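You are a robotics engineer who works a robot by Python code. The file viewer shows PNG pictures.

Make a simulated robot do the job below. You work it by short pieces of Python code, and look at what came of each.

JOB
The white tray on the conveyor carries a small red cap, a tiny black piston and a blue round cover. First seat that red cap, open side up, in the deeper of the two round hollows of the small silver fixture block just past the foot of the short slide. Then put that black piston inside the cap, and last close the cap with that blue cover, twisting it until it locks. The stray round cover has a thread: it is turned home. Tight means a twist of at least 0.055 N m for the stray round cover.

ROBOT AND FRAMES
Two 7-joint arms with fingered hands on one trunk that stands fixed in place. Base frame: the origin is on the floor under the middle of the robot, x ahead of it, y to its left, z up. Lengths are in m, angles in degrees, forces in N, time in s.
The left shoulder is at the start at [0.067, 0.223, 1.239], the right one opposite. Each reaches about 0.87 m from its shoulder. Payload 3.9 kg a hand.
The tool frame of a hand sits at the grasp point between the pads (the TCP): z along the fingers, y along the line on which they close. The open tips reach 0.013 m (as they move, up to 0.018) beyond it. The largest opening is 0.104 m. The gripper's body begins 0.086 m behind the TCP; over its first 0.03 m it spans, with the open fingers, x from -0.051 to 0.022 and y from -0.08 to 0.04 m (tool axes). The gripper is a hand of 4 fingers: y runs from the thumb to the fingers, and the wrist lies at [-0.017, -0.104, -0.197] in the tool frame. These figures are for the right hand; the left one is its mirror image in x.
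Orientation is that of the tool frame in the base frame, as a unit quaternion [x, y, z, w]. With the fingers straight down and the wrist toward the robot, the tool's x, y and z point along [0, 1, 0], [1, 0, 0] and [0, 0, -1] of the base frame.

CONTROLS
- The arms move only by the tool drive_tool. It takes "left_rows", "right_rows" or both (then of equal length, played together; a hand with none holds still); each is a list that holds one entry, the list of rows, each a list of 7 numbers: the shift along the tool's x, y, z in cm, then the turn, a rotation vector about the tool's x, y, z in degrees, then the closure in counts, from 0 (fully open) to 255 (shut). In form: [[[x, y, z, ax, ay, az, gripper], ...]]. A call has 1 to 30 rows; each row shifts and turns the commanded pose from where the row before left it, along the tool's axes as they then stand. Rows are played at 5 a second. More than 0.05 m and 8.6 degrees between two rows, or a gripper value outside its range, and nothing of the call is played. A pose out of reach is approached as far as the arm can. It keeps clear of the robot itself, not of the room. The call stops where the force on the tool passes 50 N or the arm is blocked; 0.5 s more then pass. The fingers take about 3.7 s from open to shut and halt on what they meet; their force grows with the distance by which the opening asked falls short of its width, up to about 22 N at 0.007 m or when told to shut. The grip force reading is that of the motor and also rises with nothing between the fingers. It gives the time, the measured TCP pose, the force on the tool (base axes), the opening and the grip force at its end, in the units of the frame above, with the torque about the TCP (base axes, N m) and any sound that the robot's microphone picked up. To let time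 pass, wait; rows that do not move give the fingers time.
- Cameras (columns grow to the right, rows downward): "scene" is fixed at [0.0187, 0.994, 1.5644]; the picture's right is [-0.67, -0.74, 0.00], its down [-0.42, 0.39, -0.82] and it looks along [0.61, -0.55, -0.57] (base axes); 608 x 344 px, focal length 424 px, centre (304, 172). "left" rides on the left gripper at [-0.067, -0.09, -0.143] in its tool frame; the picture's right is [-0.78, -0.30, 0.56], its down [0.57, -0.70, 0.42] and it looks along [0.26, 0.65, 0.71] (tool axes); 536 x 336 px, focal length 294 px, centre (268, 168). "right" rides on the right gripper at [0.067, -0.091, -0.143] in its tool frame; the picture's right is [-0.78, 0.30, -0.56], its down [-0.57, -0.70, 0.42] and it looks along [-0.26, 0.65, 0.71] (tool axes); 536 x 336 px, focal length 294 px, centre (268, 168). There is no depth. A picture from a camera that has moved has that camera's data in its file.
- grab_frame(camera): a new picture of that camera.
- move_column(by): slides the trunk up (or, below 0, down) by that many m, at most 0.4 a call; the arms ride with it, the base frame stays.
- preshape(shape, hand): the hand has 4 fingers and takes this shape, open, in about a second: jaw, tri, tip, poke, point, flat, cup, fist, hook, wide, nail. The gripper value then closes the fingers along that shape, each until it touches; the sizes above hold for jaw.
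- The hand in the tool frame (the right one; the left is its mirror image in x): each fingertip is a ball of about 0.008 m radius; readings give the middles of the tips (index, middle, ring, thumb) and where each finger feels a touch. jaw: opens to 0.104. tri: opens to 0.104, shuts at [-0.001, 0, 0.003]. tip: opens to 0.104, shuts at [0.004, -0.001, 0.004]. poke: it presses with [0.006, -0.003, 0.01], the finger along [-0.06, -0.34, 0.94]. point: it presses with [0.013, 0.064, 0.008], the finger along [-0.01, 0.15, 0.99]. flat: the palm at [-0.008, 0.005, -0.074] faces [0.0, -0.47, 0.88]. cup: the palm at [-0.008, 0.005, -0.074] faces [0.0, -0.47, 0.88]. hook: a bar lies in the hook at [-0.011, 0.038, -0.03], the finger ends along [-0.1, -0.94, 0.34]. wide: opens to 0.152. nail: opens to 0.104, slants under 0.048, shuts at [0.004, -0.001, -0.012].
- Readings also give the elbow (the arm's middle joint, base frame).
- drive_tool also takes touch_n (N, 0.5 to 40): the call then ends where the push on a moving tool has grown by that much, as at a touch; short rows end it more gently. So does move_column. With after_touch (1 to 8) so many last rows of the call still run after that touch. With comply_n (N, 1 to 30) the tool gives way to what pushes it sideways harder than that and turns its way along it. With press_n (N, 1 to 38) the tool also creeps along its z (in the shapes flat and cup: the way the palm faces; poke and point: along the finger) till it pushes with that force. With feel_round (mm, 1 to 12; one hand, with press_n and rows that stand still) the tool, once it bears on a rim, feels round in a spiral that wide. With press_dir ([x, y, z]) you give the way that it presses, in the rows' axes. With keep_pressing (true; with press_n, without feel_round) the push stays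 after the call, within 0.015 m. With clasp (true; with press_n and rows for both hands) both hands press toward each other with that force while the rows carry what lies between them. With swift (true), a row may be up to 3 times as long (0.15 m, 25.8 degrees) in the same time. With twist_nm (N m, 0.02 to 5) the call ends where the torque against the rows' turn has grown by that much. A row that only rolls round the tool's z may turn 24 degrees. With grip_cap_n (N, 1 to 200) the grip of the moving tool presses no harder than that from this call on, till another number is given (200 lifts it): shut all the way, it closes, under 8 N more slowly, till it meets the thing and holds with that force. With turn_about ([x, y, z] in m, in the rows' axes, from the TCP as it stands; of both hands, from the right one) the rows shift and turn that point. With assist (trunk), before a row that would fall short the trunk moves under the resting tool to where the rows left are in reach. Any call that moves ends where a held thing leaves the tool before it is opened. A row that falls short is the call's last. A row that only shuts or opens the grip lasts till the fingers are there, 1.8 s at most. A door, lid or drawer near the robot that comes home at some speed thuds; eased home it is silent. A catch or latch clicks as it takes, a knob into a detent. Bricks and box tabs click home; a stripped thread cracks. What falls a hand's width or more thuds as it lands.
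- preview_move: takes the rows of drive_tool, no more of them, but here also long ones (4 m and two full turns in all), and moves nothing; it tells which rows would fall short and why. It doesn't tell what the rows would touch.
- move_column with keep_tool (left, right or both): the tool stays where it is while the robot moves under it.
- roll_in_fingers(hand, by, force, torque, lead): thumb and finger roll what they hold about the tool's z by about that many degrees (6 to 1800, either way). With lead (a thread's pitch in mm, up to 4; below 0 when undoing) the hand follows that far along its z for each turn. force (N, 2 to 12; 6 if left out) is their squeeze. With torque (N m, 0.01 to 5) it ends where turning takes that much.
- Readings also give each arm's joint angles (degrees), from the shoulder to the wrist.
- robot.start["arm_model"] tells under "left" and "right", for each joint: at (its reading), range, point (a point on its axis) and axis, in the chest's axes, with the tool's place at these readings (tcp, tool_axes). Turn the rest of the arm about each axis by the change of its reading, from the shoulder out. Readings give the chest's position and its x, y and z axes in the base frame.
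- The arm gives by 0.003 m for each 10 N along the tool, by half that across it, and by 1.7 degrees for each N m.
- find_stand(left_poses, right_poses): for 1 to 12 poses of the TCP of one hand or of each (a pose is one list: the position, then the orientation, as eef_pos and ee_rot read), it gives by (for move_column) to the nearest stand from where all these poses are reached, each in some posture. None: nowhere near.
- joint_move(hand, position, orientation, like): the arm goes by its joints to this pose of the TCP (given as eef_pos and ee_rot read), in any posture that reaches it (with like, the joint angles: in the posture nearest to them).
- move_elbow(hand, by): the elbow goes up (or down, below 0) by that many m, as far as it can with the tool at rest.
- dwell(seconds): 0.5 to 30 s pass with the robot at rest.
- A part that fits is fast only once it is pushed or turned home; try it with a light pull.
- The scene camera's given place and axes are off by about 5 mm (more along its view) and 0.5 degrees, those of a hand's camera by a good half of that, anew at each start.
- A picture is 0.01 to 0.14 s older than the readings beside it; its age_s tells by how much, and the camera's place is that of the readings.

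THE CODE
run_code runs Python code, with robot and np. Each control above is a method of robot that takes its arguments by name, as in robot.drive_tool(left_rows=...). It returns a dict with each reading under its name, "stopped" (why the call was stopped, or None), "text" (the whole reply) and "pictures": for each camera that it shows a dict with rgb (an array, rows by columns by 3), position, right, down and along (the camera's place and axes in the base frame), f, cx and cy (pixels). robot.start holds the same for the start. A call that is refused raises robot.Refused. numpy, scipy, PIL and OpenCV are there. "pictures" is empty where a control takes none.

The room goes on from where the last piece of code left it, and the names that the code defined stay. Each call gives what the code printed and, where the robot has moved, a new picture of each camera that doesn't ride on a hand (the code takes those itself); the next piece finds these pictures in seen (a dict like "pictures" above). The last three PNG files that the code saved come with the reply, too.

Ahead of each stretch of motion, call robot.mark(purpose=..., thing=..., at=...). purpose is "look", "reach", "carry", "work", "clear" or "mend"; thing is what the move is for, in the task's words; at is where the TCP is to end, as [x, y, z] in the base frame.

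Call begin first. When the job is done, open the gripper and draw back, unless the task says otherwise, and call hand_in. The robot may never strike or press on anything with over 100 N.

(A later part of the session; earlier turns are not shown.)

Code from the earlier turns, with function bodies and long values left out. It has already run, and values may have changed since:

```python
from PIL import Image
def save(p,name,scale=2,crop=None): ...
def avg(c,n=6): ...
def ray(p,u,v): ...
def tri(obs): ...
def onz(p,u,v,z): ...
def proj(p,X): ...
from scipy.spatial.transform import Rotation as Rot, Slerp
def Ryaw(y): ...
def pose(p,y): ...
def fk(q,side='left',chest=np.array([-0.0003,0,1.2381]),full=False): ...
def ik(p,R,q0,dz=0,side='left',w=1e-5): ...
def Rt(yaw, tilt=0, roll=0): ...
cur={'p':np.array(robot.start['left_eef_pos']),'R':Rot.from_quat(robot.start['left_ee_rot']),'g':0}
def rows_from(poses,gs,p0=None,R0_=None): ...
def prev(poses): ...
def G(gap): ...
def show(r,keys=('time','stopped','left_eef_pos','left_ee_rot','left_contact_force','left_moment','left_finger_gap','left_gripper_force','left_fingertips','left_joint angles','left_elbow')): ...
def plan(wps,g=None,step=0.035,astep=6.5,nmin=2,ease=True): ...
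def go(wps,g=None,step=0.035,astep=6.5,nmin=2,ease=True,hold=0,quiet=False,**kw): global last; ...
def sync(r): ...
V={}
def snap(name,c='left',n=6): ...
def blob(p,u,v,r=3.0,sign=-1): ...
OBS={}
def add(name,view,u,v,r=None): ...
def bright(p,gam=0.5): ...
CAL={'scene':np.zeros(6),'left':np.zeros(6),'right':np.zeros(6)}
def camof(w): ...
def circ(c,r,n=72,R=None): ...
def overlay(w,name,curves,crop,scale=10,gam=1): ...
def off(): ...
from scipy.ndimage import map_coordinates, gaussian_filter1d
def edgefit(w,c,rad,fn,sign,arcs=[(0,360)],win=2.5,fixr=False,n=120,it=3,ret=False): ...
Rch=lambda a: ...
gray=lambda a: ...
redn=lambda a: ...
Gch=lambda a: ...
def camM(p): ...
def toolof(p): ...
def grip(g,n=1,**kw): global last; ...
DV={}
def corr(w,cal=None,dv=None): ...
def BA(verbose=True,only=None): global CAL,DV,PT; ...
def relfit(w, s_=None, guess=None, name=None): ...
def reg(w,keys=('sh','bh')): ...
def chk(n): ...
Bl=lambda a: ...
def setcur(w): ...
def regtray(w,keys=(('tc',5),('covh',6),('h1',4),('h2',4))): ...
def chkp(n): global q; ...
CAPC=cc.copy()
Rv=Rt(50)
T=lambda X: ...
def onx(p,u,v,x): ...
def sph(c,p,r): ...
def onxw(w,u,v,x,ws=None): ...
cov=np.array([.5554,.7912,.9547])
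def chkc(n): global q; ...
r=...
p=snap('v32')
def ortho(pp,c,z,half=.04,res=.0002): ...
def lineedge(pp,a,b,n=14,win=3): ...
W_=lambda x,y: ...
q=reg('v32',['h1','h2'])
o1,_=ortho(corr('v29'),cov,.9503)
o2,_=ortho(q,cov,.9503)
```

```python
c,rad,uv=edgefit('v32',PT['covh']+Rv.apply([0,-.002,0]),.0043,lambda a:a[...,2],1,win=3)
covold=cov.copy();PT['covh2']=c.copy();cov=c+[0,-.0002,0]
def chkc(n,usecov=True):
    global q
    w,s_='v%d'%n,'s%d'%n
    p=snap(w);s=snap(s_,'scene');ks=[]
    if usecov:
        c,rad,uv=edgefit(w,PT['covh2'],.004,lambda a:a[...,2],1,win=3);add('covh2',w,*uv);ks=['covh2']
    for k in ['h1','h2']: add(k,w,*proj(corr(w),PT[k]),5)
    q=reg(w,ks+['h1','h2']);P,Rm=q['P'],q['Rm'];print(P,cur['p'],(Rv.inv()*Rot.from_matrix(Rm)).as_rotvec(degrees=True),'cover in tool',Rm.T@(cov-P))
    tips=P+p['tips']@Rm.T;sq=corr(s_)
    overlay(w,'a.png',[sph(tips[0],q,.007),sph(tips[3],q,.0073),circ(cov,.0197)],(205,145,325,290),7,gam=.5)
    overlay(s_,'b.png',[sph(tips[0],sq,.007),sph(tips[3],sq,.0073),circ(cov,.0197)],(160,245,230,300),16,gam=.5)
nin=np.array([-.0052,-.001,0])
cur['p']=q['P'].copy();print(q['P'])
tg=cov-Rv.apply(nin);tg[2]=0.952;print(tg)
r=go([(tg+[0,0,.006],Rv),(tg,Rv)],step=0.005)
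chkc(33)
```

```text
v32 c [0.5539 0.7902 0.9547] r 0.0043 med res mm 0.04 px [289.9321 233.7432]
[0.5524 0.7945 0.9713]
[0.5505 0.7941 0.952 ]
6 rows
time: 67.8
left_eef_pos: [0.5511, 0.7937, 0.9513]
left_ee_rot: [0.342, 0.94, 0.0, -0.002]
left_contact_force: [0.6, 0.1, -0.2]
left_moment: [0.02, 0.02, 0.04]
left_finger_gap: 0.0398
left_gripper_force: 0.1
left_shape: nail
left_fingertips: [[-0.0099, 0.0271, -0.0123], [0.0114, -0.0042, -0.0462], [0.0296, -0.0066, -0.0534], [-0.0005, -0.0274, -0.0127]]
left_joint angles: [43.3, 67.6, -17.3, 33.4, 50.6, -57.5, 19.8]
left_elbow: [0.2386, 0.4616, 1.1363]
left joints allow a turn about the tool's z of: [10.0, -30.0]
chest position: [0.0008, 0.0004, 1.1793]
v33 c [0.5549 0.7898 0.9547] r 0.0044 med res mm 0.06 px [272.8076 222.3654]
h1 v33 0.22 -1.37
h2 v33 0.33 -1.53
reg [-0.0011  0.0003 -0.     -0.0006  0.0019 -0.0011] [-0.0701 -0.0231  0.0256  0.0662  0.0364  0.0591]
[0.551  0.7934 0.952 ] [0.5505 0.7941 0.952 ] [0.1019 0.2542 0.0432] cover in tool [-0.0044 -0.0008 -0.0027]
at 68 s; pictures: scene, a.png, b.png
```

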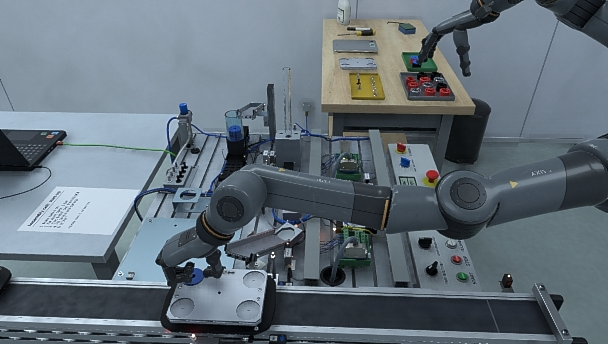

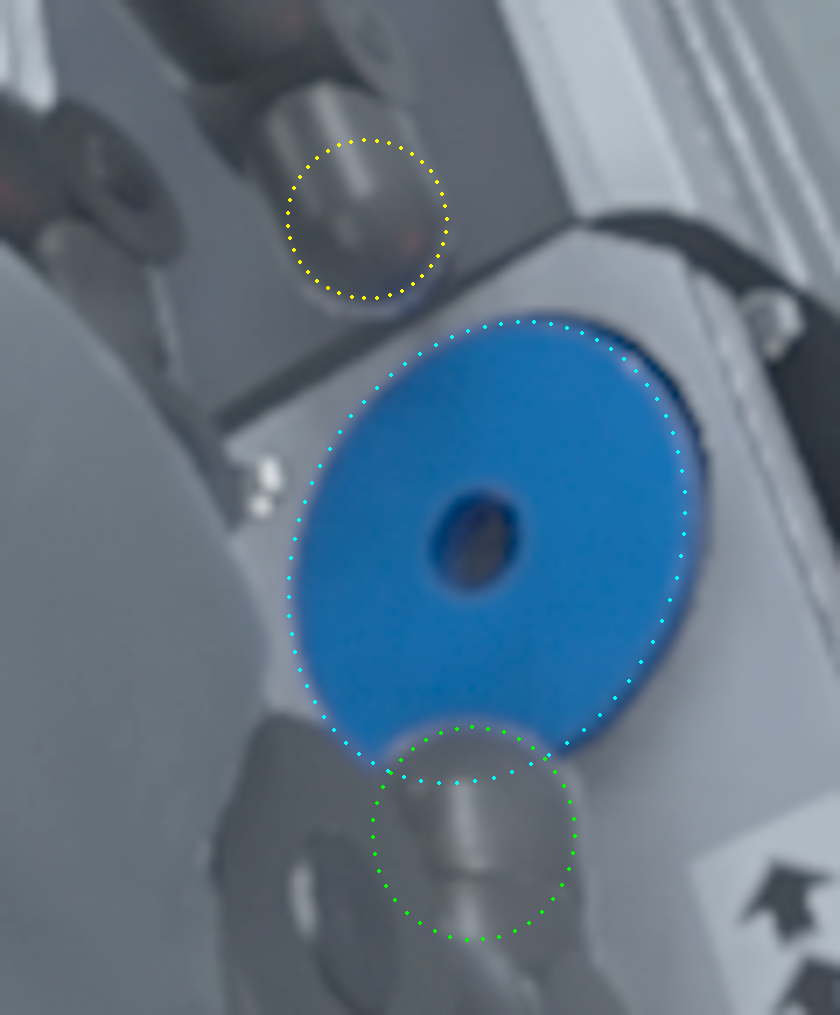

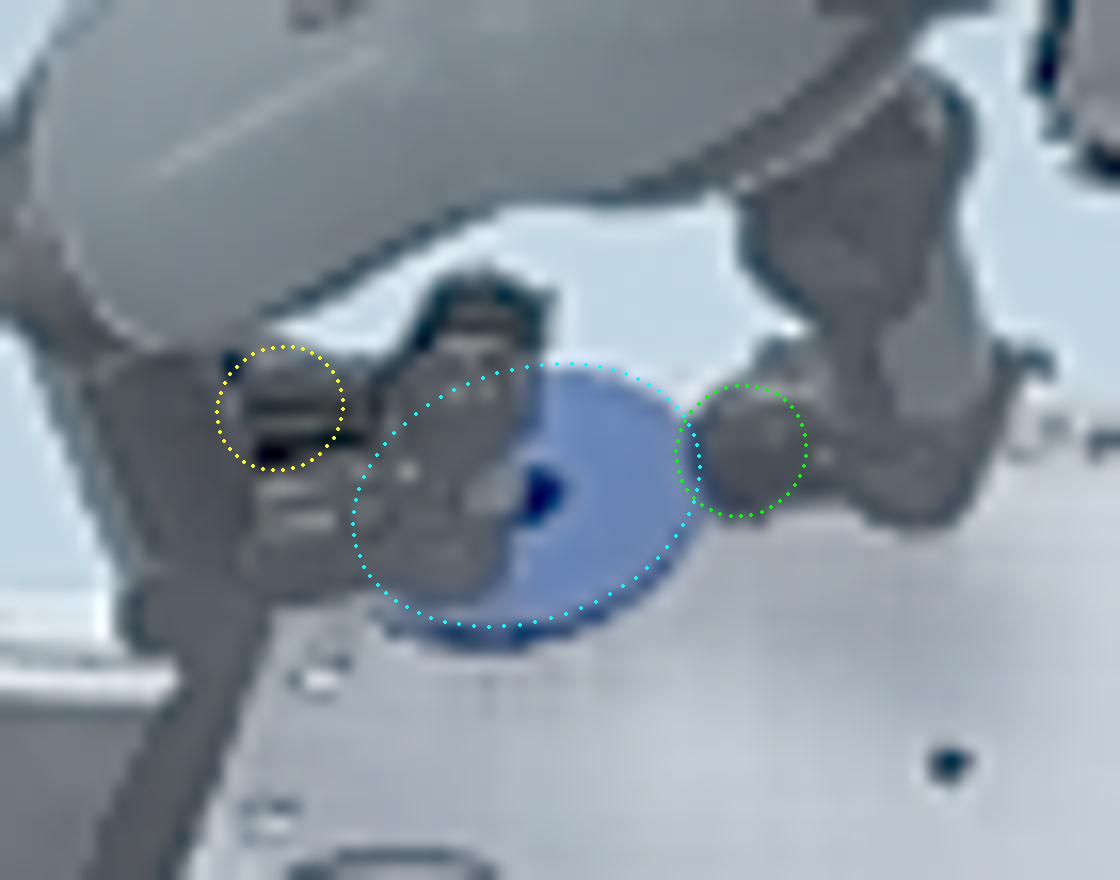

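```python
p0=cur['p']+Rv.apply([.0006,0,0])
r=go([(p0-[0,0,.002],Rv),(p0-[0,0,.0085],Rv)],step=0.0012,ease=False,touch_n=2)
chkc(34,False)
```

```text
8 rows
time: 70.1
left_eef_pos: [0.5499, 0.7955, 0.9448]
left_ee_rot: [0.342, 0.94, -0.001, -0.002]
left_contact_force: [-0.8, 0.8, 2.1]
left_moment: [-0.01, 0.0, 0.0]
left_finger_gap: 0.0398
left_gripper_force: 0.0
left_shape: nail
left_fingertips: [[-0.0098, 0.0256, -0.0121], [0.0114, -0.0042, -0.0462], [0.0296, -0.0066, -0.0534], [-0.0005, -0.0274, -0.0127]]
left_touch: [-, -, -, [-0.0058, -0.023, -0.0031]]
left_joint angles: [43.2, 67.2, -17.4, 32.5, 50.7, -56.6, 19.4]
left_elbow: [0.2376, 0.4622, 1.1342]
left joints allow a turn about the tool's z of: [10.0, -30.0]
chest position: [0.0007, 0.0003, 1.1793]
stopped in row 8 (left hand): the force on the tool changed by as much as was asked; the commanded pose now lies on the row's line, as far along as the tool got
h1 v34 -0.19 -0.61
h2 v34 -0.23 -0.75
reg [-0.0004 -0.0002 -0.0003 -0.      0.0006 -0.0003] [-0.0134 -0.0083  0.0219  0.0497]
[0.5502 0.794  0.9446] [0.5499 0.7955 0.9448] [ 0.0478  0.2211 -0.0482] cover in tool [-0.0053 -0.0008 -0.0101]
at 70 s; pictures: scene, a.png, b.png
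```

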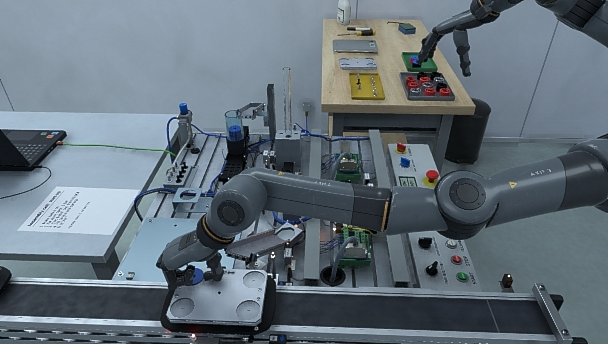

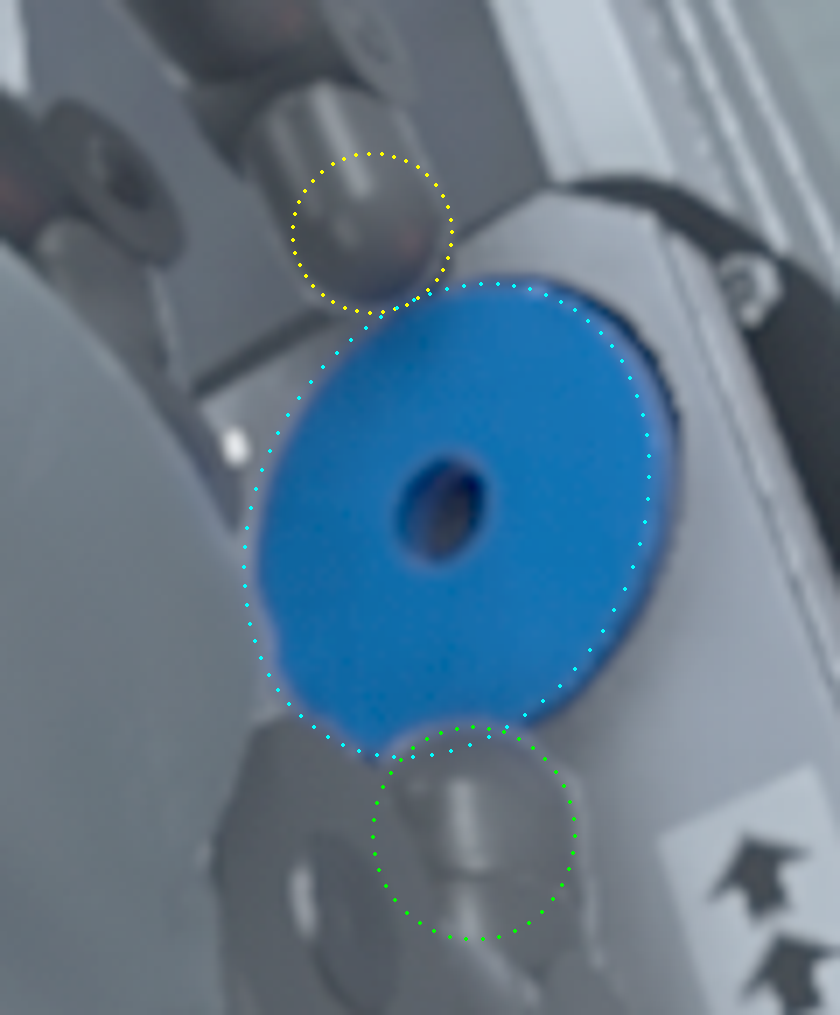

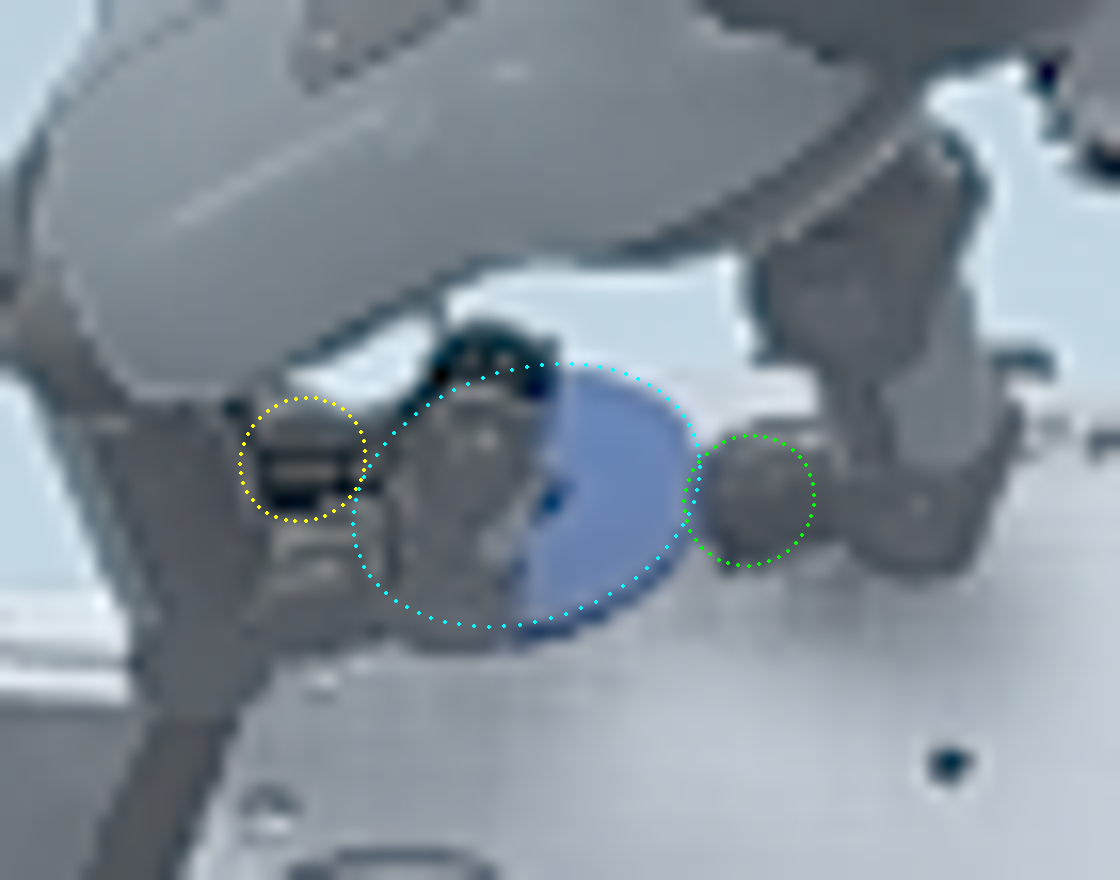

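```python
r=grip(255,3,grip_cap_n=5)
chkc(35,False)
```

```text
time: 71.5
left_eef_pos: [0.5493, 0.7943, 0.9459]
left_ee_rot: [0.342, 0.94, -0.001, -0.002]
left_contact_force: [-0.1, -0.3, 2.1]
left_mean force: [-0.21, -0.19, 1.3]
left_moment: [0.0, 0.05, -0.02]
left_finger_gap: 0.0334
left_gripper_force: 5.2
left_shape: nail
left_fingertips: [[-0.0089, 0.0234, -0.0118], [0.0113, -0.0031, -0.0526], [0.0295, -0.0054, -0.0616], [-0.0004, -0.0253, -0.0131]]
left_touch: [[-0.0073, 0.0196, -0.0064], -, -, [-0.0039, -0.021, -0.0052]]
left_joint angles: [42.5, 67.4, -17.0, 33.5, 50.6, -56.9, 19.9]
left_elbow: [0.2354, 0.4632, 1.1328]
left joints allow a turn about the tool's z of: [10.0, -30.0]
chest position: [0.0006, 0.0001, 1.1793]
h1 v35 0.31 -1.45
h2 v35 0.61 -1.52
reg [-0.0008  0.0002 -0.0006  0.0003  0.0015 -0.0002] [ 0.0651  0.0536 -0.0674  0.0336]
[0.5498 0.7931 0.9457] [0.5499 0.7955 0.9448] [ 0.0469  0.249  -0.0186] cover in tool [-0.0051  0.0002 -0.009 ]
at 72 s; pictures: scene, a.png, b.png
```

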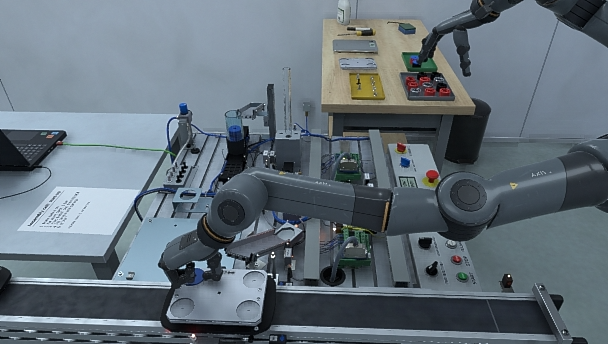

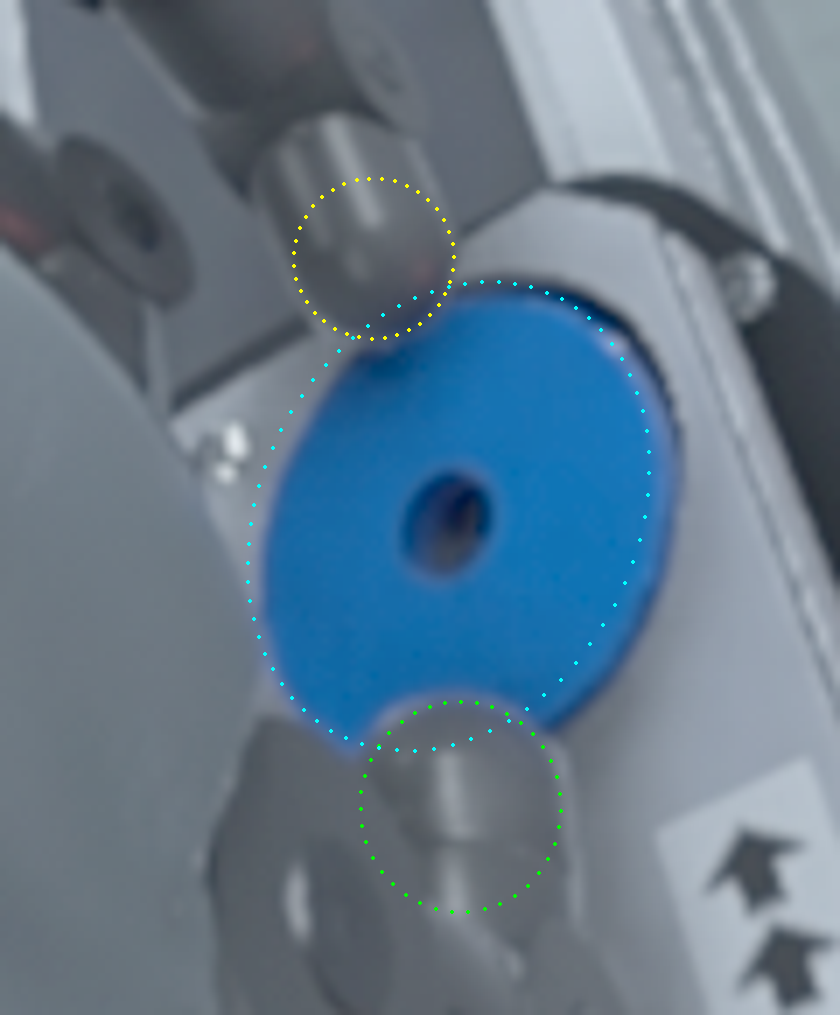

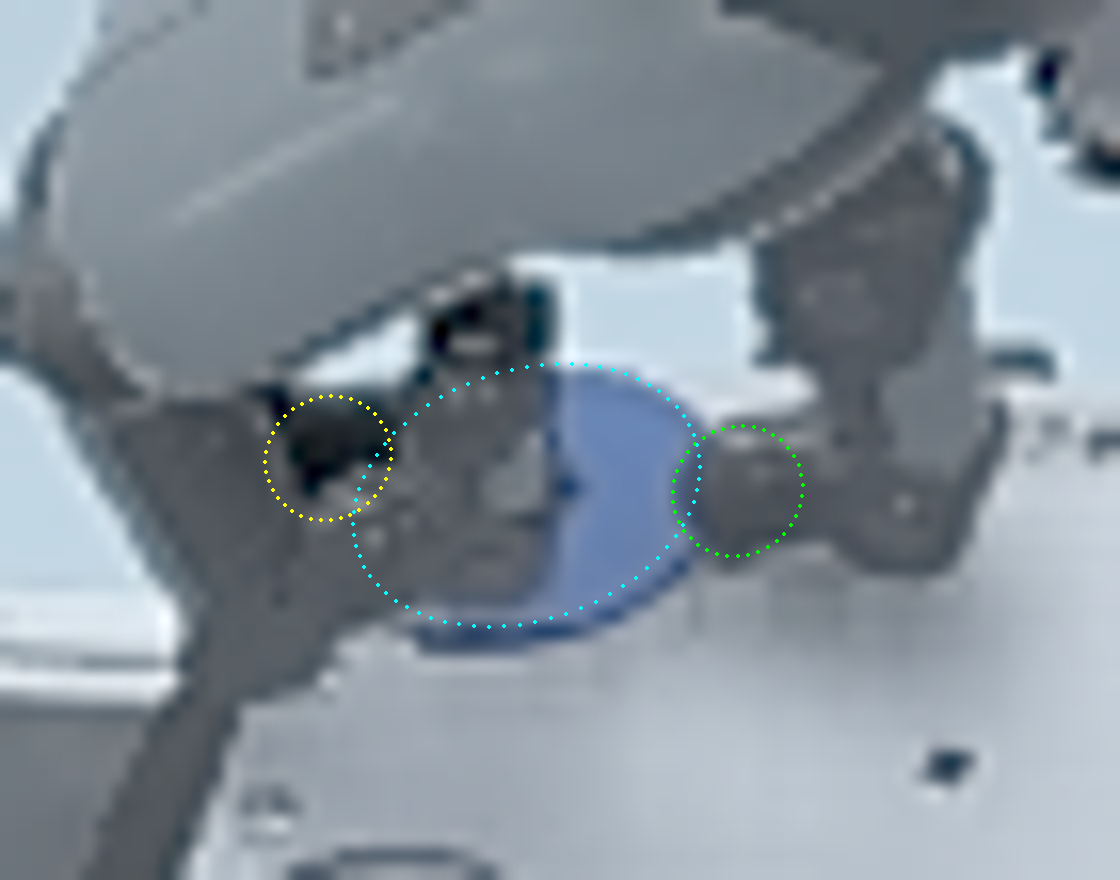

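```python
robot.mark(purpose='carry',thing='blue round cover',at=[0.701,0.421,0.828])
cur['p']=q['P'].copy();cur['R']=Rv
r=go([(cur['p']+[0,0,.018],Rv)],step=0.005)
chkc(36,False)
```

```text
5 rows
time: 73.0
left_eef_pos: [0.5498, 0.7946, 0.9626]
left_ee_rot: [0.342, 0.94, -0.001, -0.002]
left_contact_force: [0.1, 0.1, 0.7]
left_moment: [-0.02, 0.0, 0.01]
left_finger_gap: 0.0333
left_gripper_force: 5.1
left_shape: nail
left_fingertips: [[-0.0089, 0.0234, -0.0118], [0.0104, -0.0021, -0.0564], [0.0303, -0.0046, -0.062], [-0.0004, -0.0253, -0.0131]]
left_touch: [[-0.0066, 0.0186, -0.0069], -, -, [-0.0032, -0.0203, -0.0045]]
left_joint angles: [43.1, 68.5, -16.5, 34.8, 50.5, -58.9, 19.9]
left_elbow: [0.2345, 0.4683, 1.1368]
left joints allow a turn about the tool's z of: [10.0, -30.0]
chest position: [0.0009, 0.0004, 1.1793]
h1 v36 1.14 -0.89
h2 v36 1.7 -0.66
reg [-0.0004  0.0009 -0.0004  0.0008  0.001   0.0006] [ 0.1099  0.1014 -0.1515 -0.056 ]
[0.5489 0.7936 0.9642] [0.5498 0.7931 0.9637] [ 0.0746  0.1886 -0.0152] cover in tool [-0.0062  0.0004  0.0095]
at 73 s; pictures: scene, a.png, b.png
```

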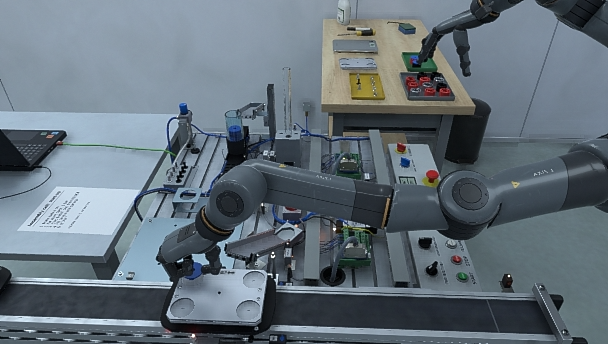

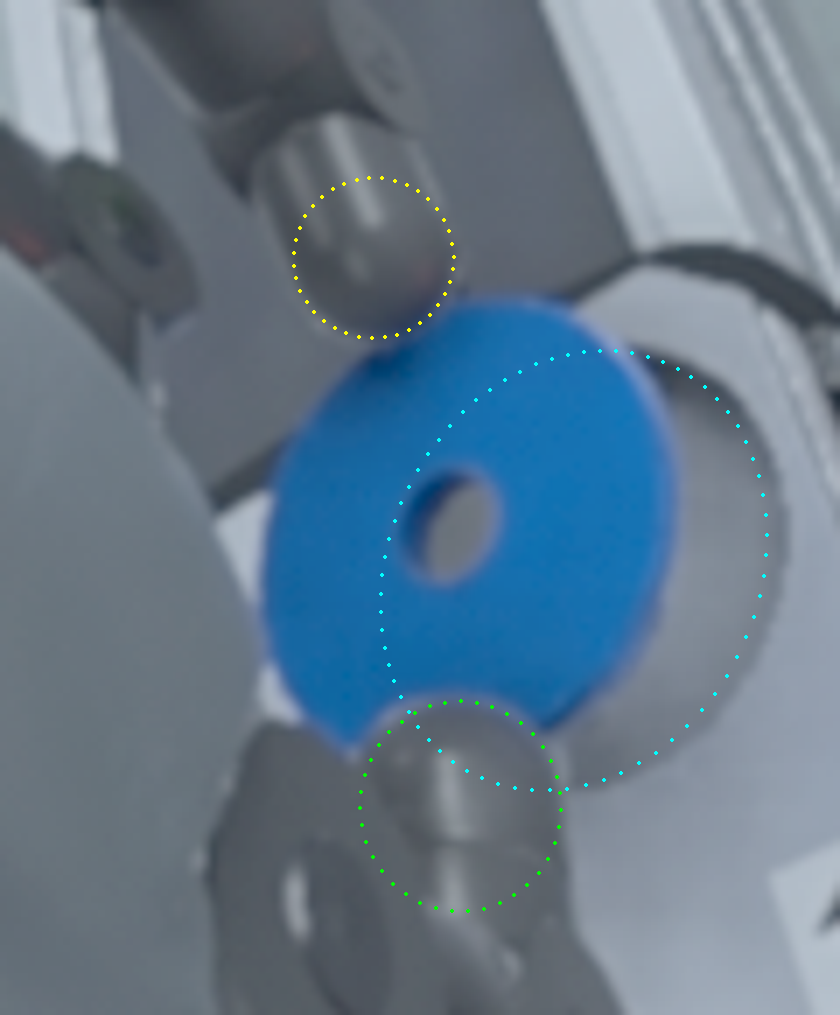

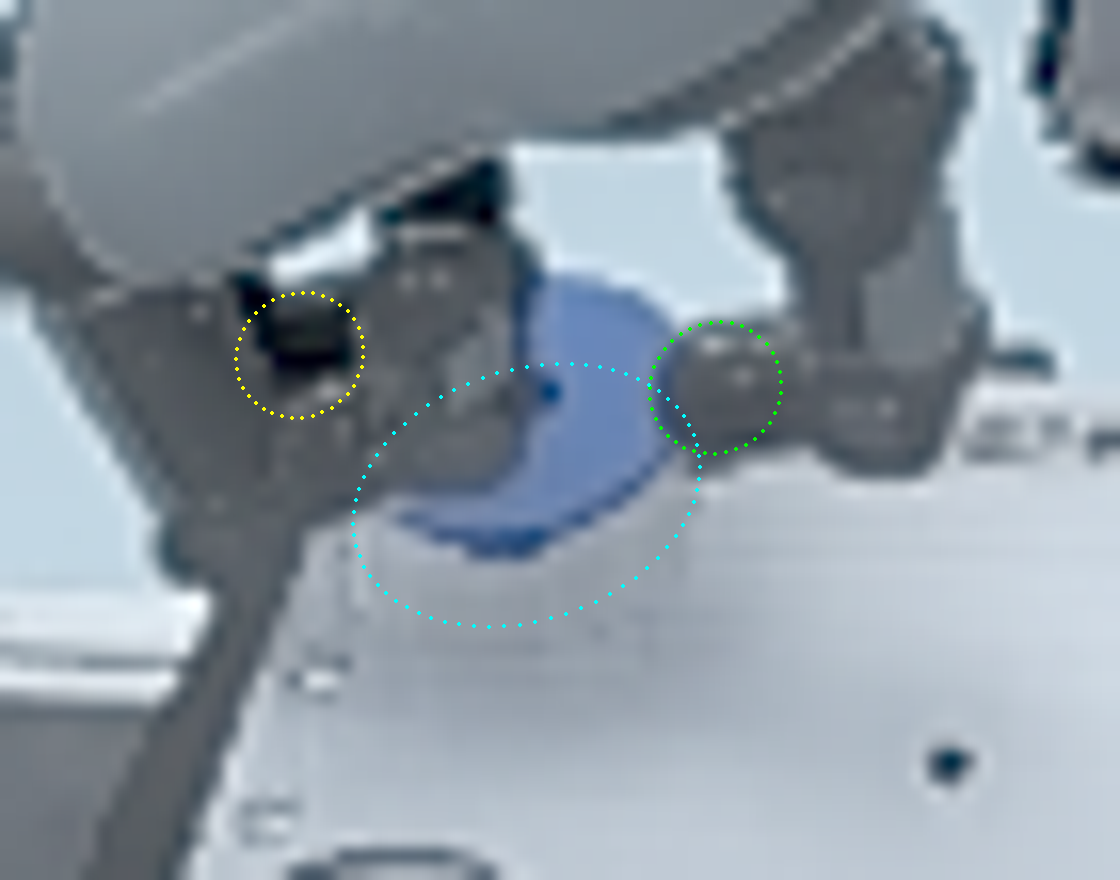

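```python
def edgepts(pp,C,fn,sign,win=2.5):
    img=fn(pp['rgb'].astype(float));uv=proj(pp,C);tn=np.gradient(uv,axis=0);nr=np.c_[tn[:,1],-tn[:,0]];nr/=np.linalg.norm(nr,axis=1)[:,None]
    nr*=np.sign(((uv-uv.mean(0))*nr).sum(1).mean());s=np.arange(-win-1,win+1.01,.1);pts=[]
    for a,b in zip(uv,nr):
        qq=a+s[:,None]*b;pr=map_coordinates(img,[qq[:,1]-.5,qq[:,0]-.5],order=3,mode='nearest',prefilter=False)
        g=sign*gaussian_filter1d(pr,4,order=1);g[np.abs(s)>win]=-1e9;pts.append(a+s[g.argmax()]*b)
    return np.array(pts)
a=V['v35']['rgb'].astype(float);b=V['v36']['rgb'].astype(float);c_=V['v34']['rgb'].astype(float)
im=np.hstack([bright(V[w],.6)['rgb'][175:265,232:312] for w in ['v34','v35','v36']])
Image.fromarray(im).resize((im.shape[1]*7,im.shape[0]*7),Image.LANCZOS).save('a.png')
save(bright(V['s36'],.6),'b.png',26,(175,255,212,287))
q27=corr('v27');u0,v0=proj(q27,PT['capf']).astype(int)-40
for a,b in [(412,275),(525,255),(712,540),(672,655),(265,605),(325,700)]:
    X=onz(q27,u0+a/12,v0+b/12,.8326)-CAPC;print('cap lug edge az',np.degrees(np.arctan2(X[1],X[0])).round(0),np.hypot(*X[:2]).round(4))
q=corr('v36');sq=corr('s36')
ct=q['P']+q['Rm']@[-.005,-.001,-.0085]
c,rad,uv=edgefit('v36',ct,.0043,Bl,1,win=3);print(q['Rm'].T@(c-q['P']))
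for a,b in [(465,552),(505,558),(545,548)]:
    X=onz(sq,160+a/16,245+b/16,ct[2]-.0085)-c;print('cover lug az',np.degrees(np.arctan2(X[1],X[0])).round(0),np.hypot(*X[:2]).round(4))
```

```text
cap lug edge az 10.0 0.0154
cap lug edge az -19.0 0.0155
cap lug edge az -110.0 0.0149
cap lug edge az -136.0 0.0154
cap lug edge az 104.0 0.0153
cap lug edge az 132.0 0.0152
v36 c [0.5518 0.789  0.9727] r 0.0046 med res mm 0.04 px [269.0169 220.0384]
[-0.0052 -0.0017 -0.0085]
cover lug az 123.0 0.0166
cover lug az 140.0 0.017
cover lug az 155.0 0.0163
at 73 s; pictures: a.png, b.png
```

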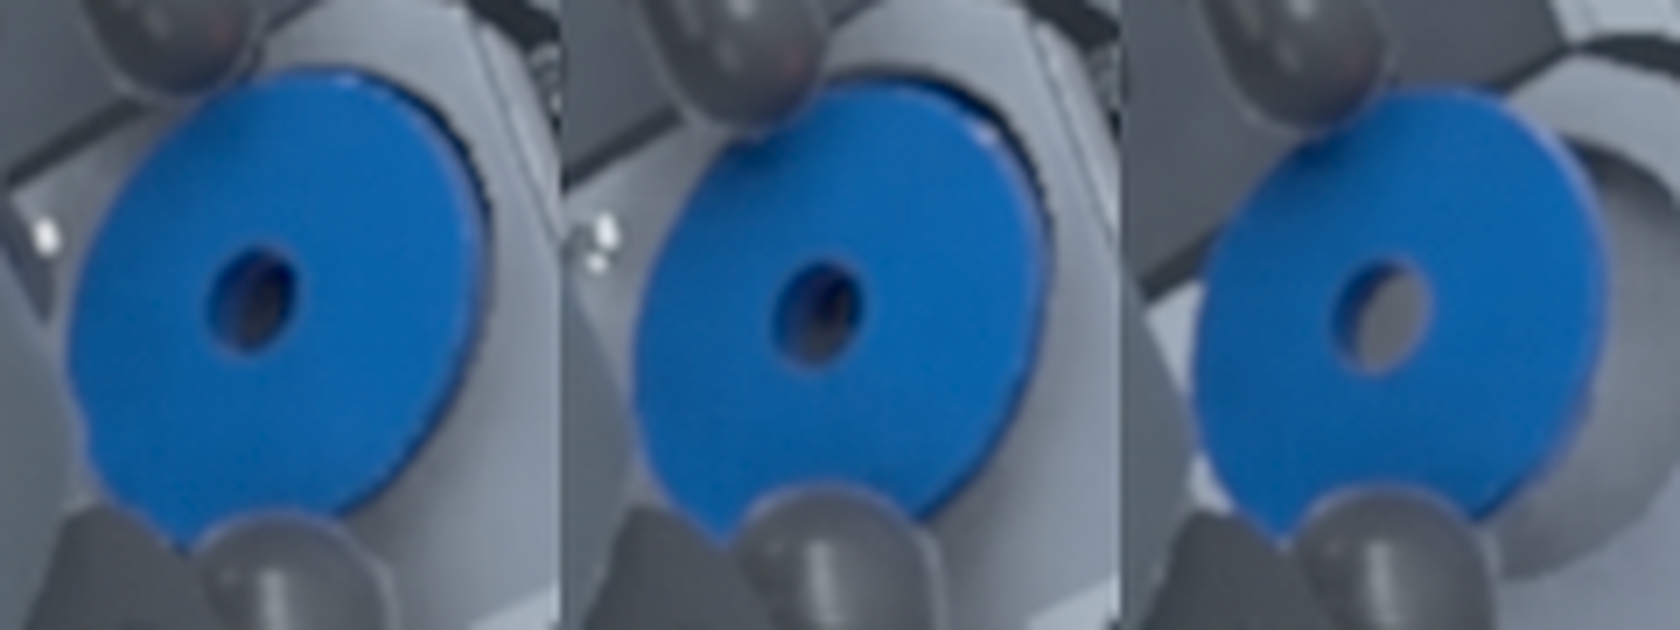

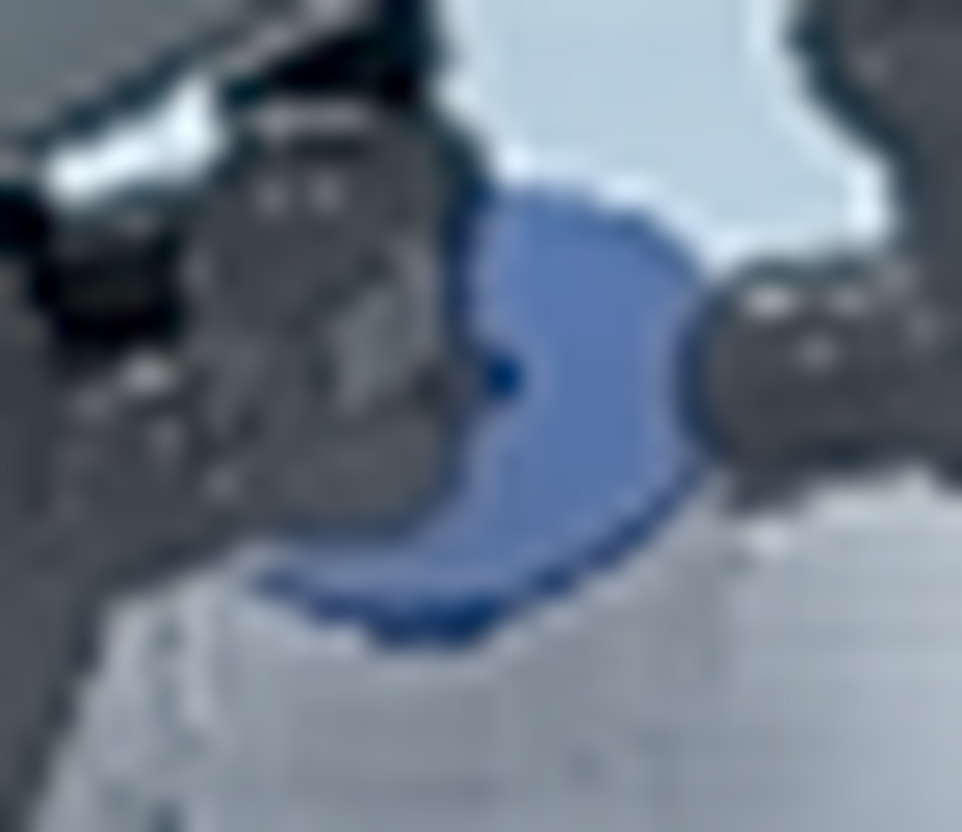

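```python
kin=np.array([-.0052,-.0017,-.0085]);Rk=Rt(68)
setcur('v36')
tg=np.r_[CAPC[:2],0]-Rk.apply(kin);tg[2]=0.85
wps=[(cur['p']+[.005,-.02,.018],Rt(51)),([.655,.53,.96],Rt(63)),(tg+[-.008,.018,.04],Rk),(tg,Rk)]
rows,poses,_=plan(wps,step=0.026);print(len(rows))
ext=[(np.r_[CAPC[:2],0.836]-Rt(y).apply(kin),Rt(y)) for y in [68,30,0,-20,-30,-40,-50]]
t=robot.preview_move(left_rows=[rows_from(poses+ext,[255]*(len(poses)+len(ext)))])['text'];print(t)
```

```text
23
left hand would fall short: row 30 (row 30: the arm is stretched; short by 0.003 m and 7.0 degrees; the last pose is in reach with the trunk moved by -0.1 m; with assist the robot looks for a place from which the rows are in reach)
left fingertips at the last pose, as now bent (base frame): [[0.718, 0.396, 0.838], [0.717, 0.428, 0.882], [0.729, 0.443, 0.888], [0.693, 0.44, 0.839]]
at 73 s; pictures: scene
```

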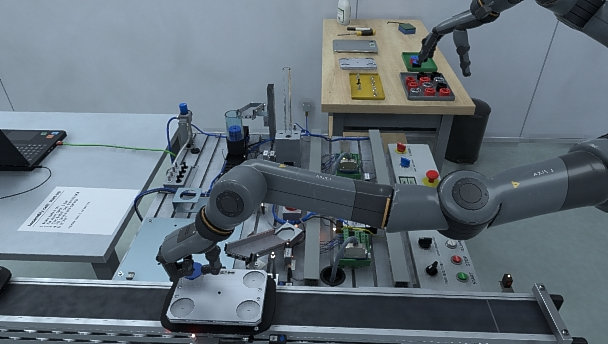

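```python
robot.mark(purpose='carry',thing='blue round cover',at=[float(tg[0]),float(tg[1]),0.829])
r=go(wps,step=0.026)
p=snap('v37');s=snap('s37','scene');rr=snap('r37','right');save(p,'c.png',2.5)
save(bright(s,.6),'b.png',20,(268,178,318,220));save(bright(rr,.6),'a.png',12,(0,55,75,120))
```

```text
23 rows
time: 77.9
left_eef_pos: [0.7015, 0.4218, 0.8473]
left_ee_rot: [0.193, 0.981, 0.0, 0.0]
left_contact_force: [0.2, 0.0, 0.3]
left_moment: [0.01, 0.0, -0.03]
left_finger_gap: 0.0334
left_gripper_force: 4.2
left_shape: nail
left_fingertips: [[-0.0089, 0.0234, -0.0118], [0.0104, -0.0021, -0.0564], [0.0303, -0.0046, -0.062], [-0.0016, -0.0259, -0.0133]]
left_touch: [[-0.007, 0.0196, -0.0073], -, -, [-0.003, -0.0204, -0.006]]
left_joint angles: [45.4, 38.6, -36.3, 59.5, 18.3, -84.1, 87.4]
left_elbow: [0.2985, 0.3593, 1.0416]
left joints allow a turn about the tool's z of: [110.0, -30.0]
chest position: [0.0009, 0.0002, 1.1788]
at 78 s; pictures: scene, c.png, b.png, a.png
```

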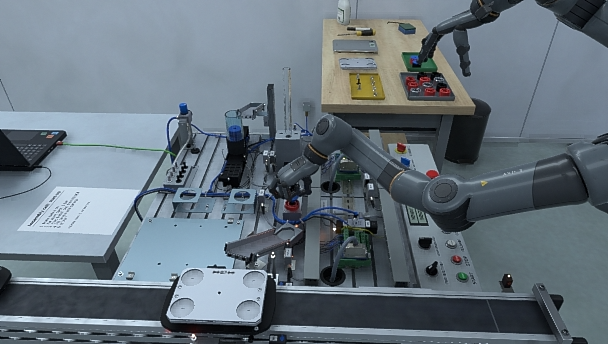

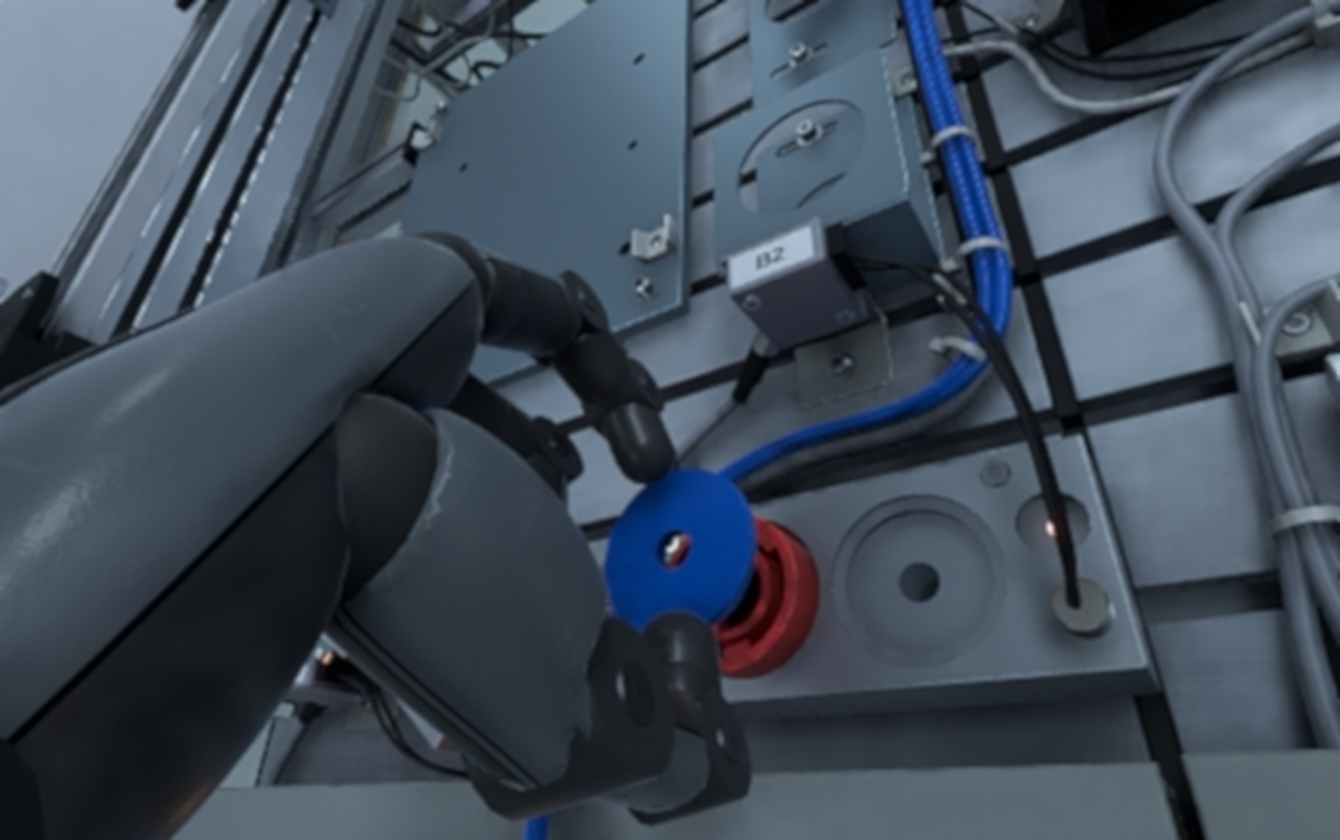

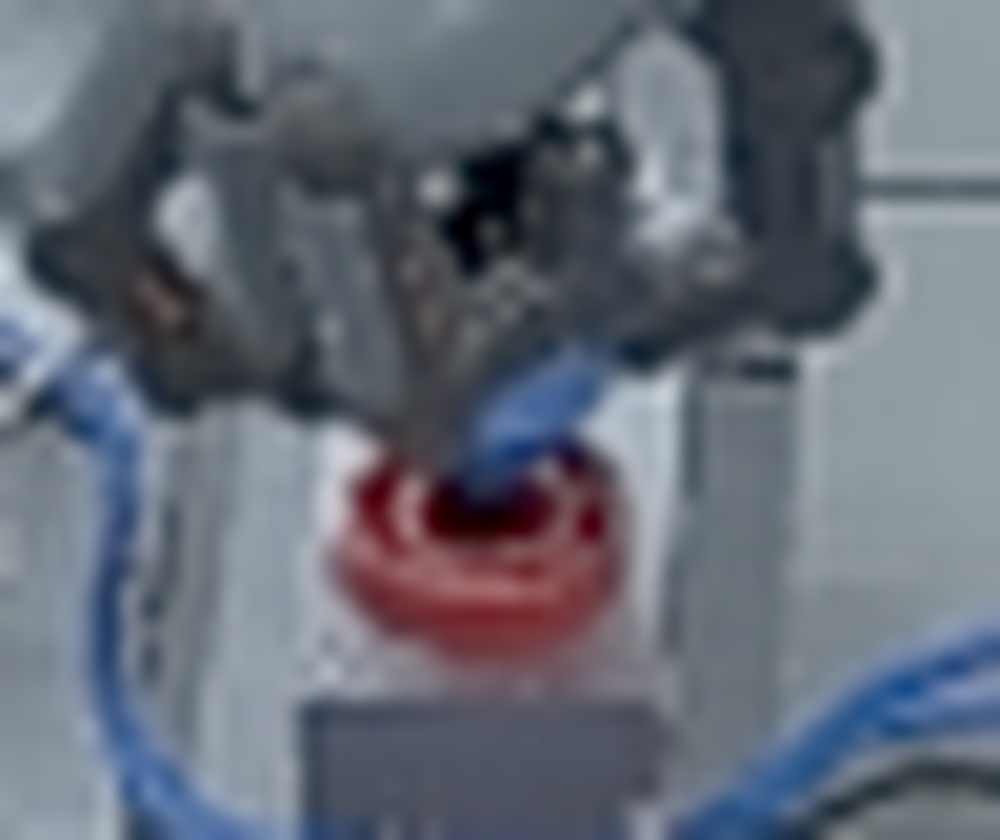

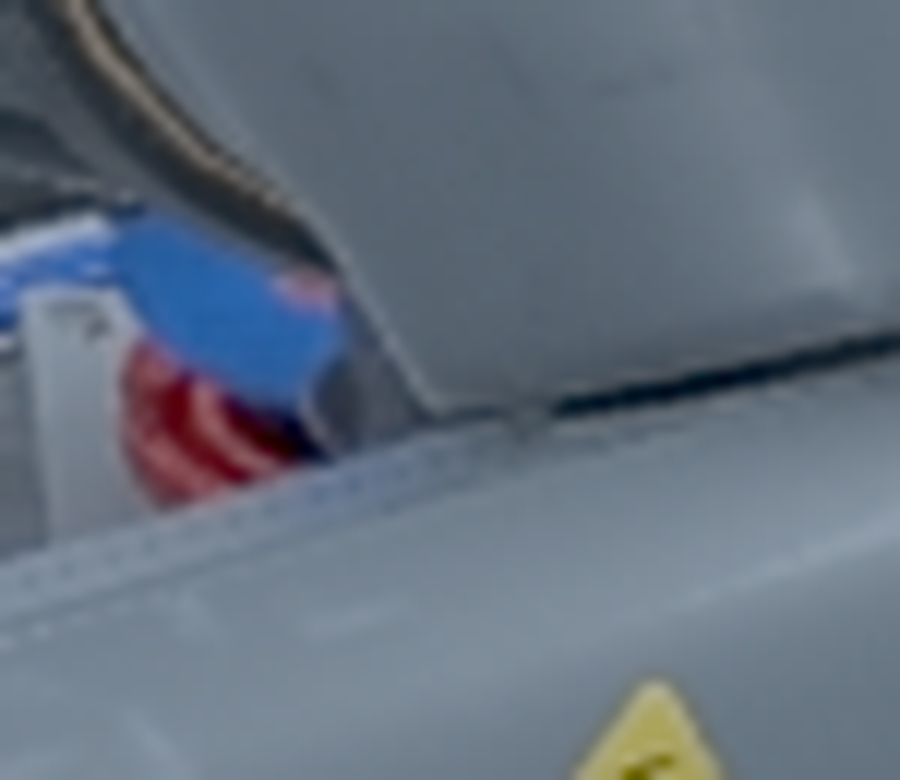

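```python
c,rad,uv=edgefit('v37',PT['sh'],.0044,gray,1,win=4);add('sh','v37',*uv)
for k,r_ in [('h2',3),('h3',3.5),('h4',3)]: add(k,'v37',*proj(corr('v37'),PT[k]),r_)
# screw on block
for w in ['v5','v6','v7','v11','v18','v27','v37']:
    u,v=proj(corr(w),PT['scr']) if w!='v37' else (995/2.5,472/2.5)
    X=onz(corr(w),u,v,.8235)
    c,rad,uv=edgefit(w,X,.0035,gray,1,win=2.5)
OBSb={k:dict(o) for k,o in OBS.items()};PTb=dict(PT)
keep=set('S Rr L v0 v1 v2 v3 v5 s5 v6 s6 v8 v11 s11 v13 v14 v17 v18 v27 v28 v29 v30 v37'.split())
for k in OBS: OBS[k]={w:uv for w,uv in OBS[k].items() if w in keep}
del OBS['scr']
import time;t0=time.time();DVb=dict(DV);CALb=dict(CAL)
BA(only=['v37','v30','v3','v11']);print(time.time()-t0,PT['tc'],PT['rim'])
for w,k in [('v1','cap'),('v2','cap'),('v3','cap'),('v11','capf'),('v27','capf'),('v5','cap5'),('v6','cap6')]:
    import io,contextlib
    with contextlib.redirect_stdout(io.StringIO()):
        c,r1,_=edgefit(w,PT[k],.0099,Rch,1);_,r2,_=edgefit(w,c,.0128,Rch,-1,win=1.5);c3,r3,_=edgefit(w,c+[0,0,.0015],.0168,Rch,1,win=1.5)
    print(w,np.array([r1,r2,r3,(r1+r2)/2,(r2+r3)/2])*1000,c3-c)
```

```text
v37 c [0.7348 0.3843 0.8174] r 0.0047 med res mm 0.01 px [367.6234 232.8623]
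h2 v37 2.22 -4.59
h3 v37 1.7 -0.77
h4 v37 1.41 -0.84
v5 c [0.763  0.3838 0.8235] r 0.0011 med res mm 0.02 px [368.7382 139.0592]
v6 c [0.763  0.3837 0.8235] r 0.0012 med res mm 0.03 px [324.0501 146.583 ]
v7 c [0.7613 0.3829 0.8235] r 0.0030 med res mm 0.14 px [326.7333 149.5097]
v11 c [0.7615 0.3829 0.8235] r 0.0030 med res mm 0.12 px [340.4073 155.5181]
v18 c [0.7613 0.3835 0.8235] r 0.0028 med res mm 0.19 px [336.8398 158.5529]
v27 c [0.7613 0.3833 0.8235] r 0.0029 med res mm 0.24 px [358.8651 160.1052]
v37 c [0.7645 0.3828 0.8235] r 0.0035 med res mm 0.06 px [398.0605 189.6103]
covh [0.556  0.7919 0.9538] {'S': [0.02, -0.12], 'v1': [0.14, 0.02], 'v2': [0.14, 0.05], 'v13': [-0.02, -0.05], 'v14': [-0.07, 0.0], 'v17': [-0.01, 0.06], 'v28': [-0.05, 0.01], 'v29': [-0.05, -0.01], 'v30': [0.02, -0.04]}
cap [0.4744 0.7105 0.9682] {'S': [-0.05, -0.05], 'v1': [-0.03, 0.07], 'v2': [-0.05, -0.0], 'v3': [0.07, -0.02]}
h1 [0.7787 0.7787 0.7984] {'S': [-0.14, -0.01], 'v1': [-0.04, -0.15], 'v2': [-0.05, -0.01], 'v13': [-0.01, -0.0], 'v17': [0.05, -0.06], 'v28': [-0.03, 0.09], 'v29': [0.08, 0.09], 'v30': [0.01, 0.0]}
h2 [0.731  0.7306 0.798 ] {'S': [-0.06, 0.08], 'v1': [0.06, -0.23], 'v2': [0.1, -0.21], 'v13': [0.01, 0.03], 'v14': [-0.0, 0.1], 'v17': [0.04, 0.03], 'v28': [-0.01, -0.06], 'v29': [-0.05, -0.04], 'v30': [-0.04, 0.02], 'v37': [-0.11, 3.57]}
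h3 [0.8743 0.6823 0.7986] {'S': [0.04, 0.03], 'v1': [0.02, 0.08], 'L': [-0.05, 0.01], 'v37': [0.01, -0.08]}
h4 [0.8263 0.6342 0.7986] {'S': [0.12, -0.14], 'v1': [-0.05, 0.03], 'L': [0.02, -0.1], 'v2': [-0.01, 0.09], 'v37': [0.01, -0.08]}
sh [0.734  0.3851 0.8165] {'S': [-0.0, 0.1], 'Rr': [-0.05, -0.05], 'L': [-0.03, 0.05], 'v0': [-0.01, -0.04], 'v5': [0.08, -0.06], 'v6': [-0.06, 0.01], 'v8': [0.08, -0.02], 'v11': [-0.01, 0.09], 'v18': [0.02, -0.03], 'v27': [-0.09, -0.03], 'v37': [-0.01, 0.03]}
bh [0.8454 0.3138 0.8127] {'v5': [-0.1, 0.08], 'v6': [0.08, -0.09], 'Rr': [0.0, 0.14], 'v8': [-0.04, -0.03], 'v11': [0.0, -0.0], 'v18': [-0.04, -0.04], 'v27': [0.05, 0.09]}
capf [0.7047 0.4175 0.8304] {'v11': [-0.01, -0.01], 's11': [0.03, 0.02]}
[-0.0006  0.0007  0.003   0.0024  0.0042  0.0018] {'v37': array([-0.0008, -0.0001,  0.0001]), 'v30': array([ 0.0002,  0.0002, -0.    ]), 'v3': array([ 0.0005, -0.0005, -0.0003]), 'v11': array([-0.0007,  0.0002, -0.0001])}
3.932408094406128 [0.4914 0.7752 0.9494] [0.7039 0.4175 0.8213]
v1 [ 9.667  12.6698 16.6448 11.1684 14.6573] [-0.     -0.0001  0.0015]
v2 [ 9.8152 12.5698 16.7871 11.1925 14.6785] [-0.     -0.0001  0.0015]
v3 [ 9.8218 12.473  16.6697 11.1474 14.5713] [ 0.     -0.0003  0.0015]
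v11 [ 9.8367 12.565  16.7949 11.2009 14.68  ] [ 0.0001 -0.0002  0.0015]
v27 [ 9.6956 12.5737 16.7728 11.1346 14.6732] [-0.0001 -0.0002  0.0015]
v5 [ 9.8441 12.537  16.9466 11.1906 14.7418] [-0.0001  0.0001  0.0015]
v6 [ 9.86   12.5295 16.8557 11.1947 14.6926] [ 0.0001 -0.      0.0015]
at 78 s; pictures: none, as the robot has not moved
```

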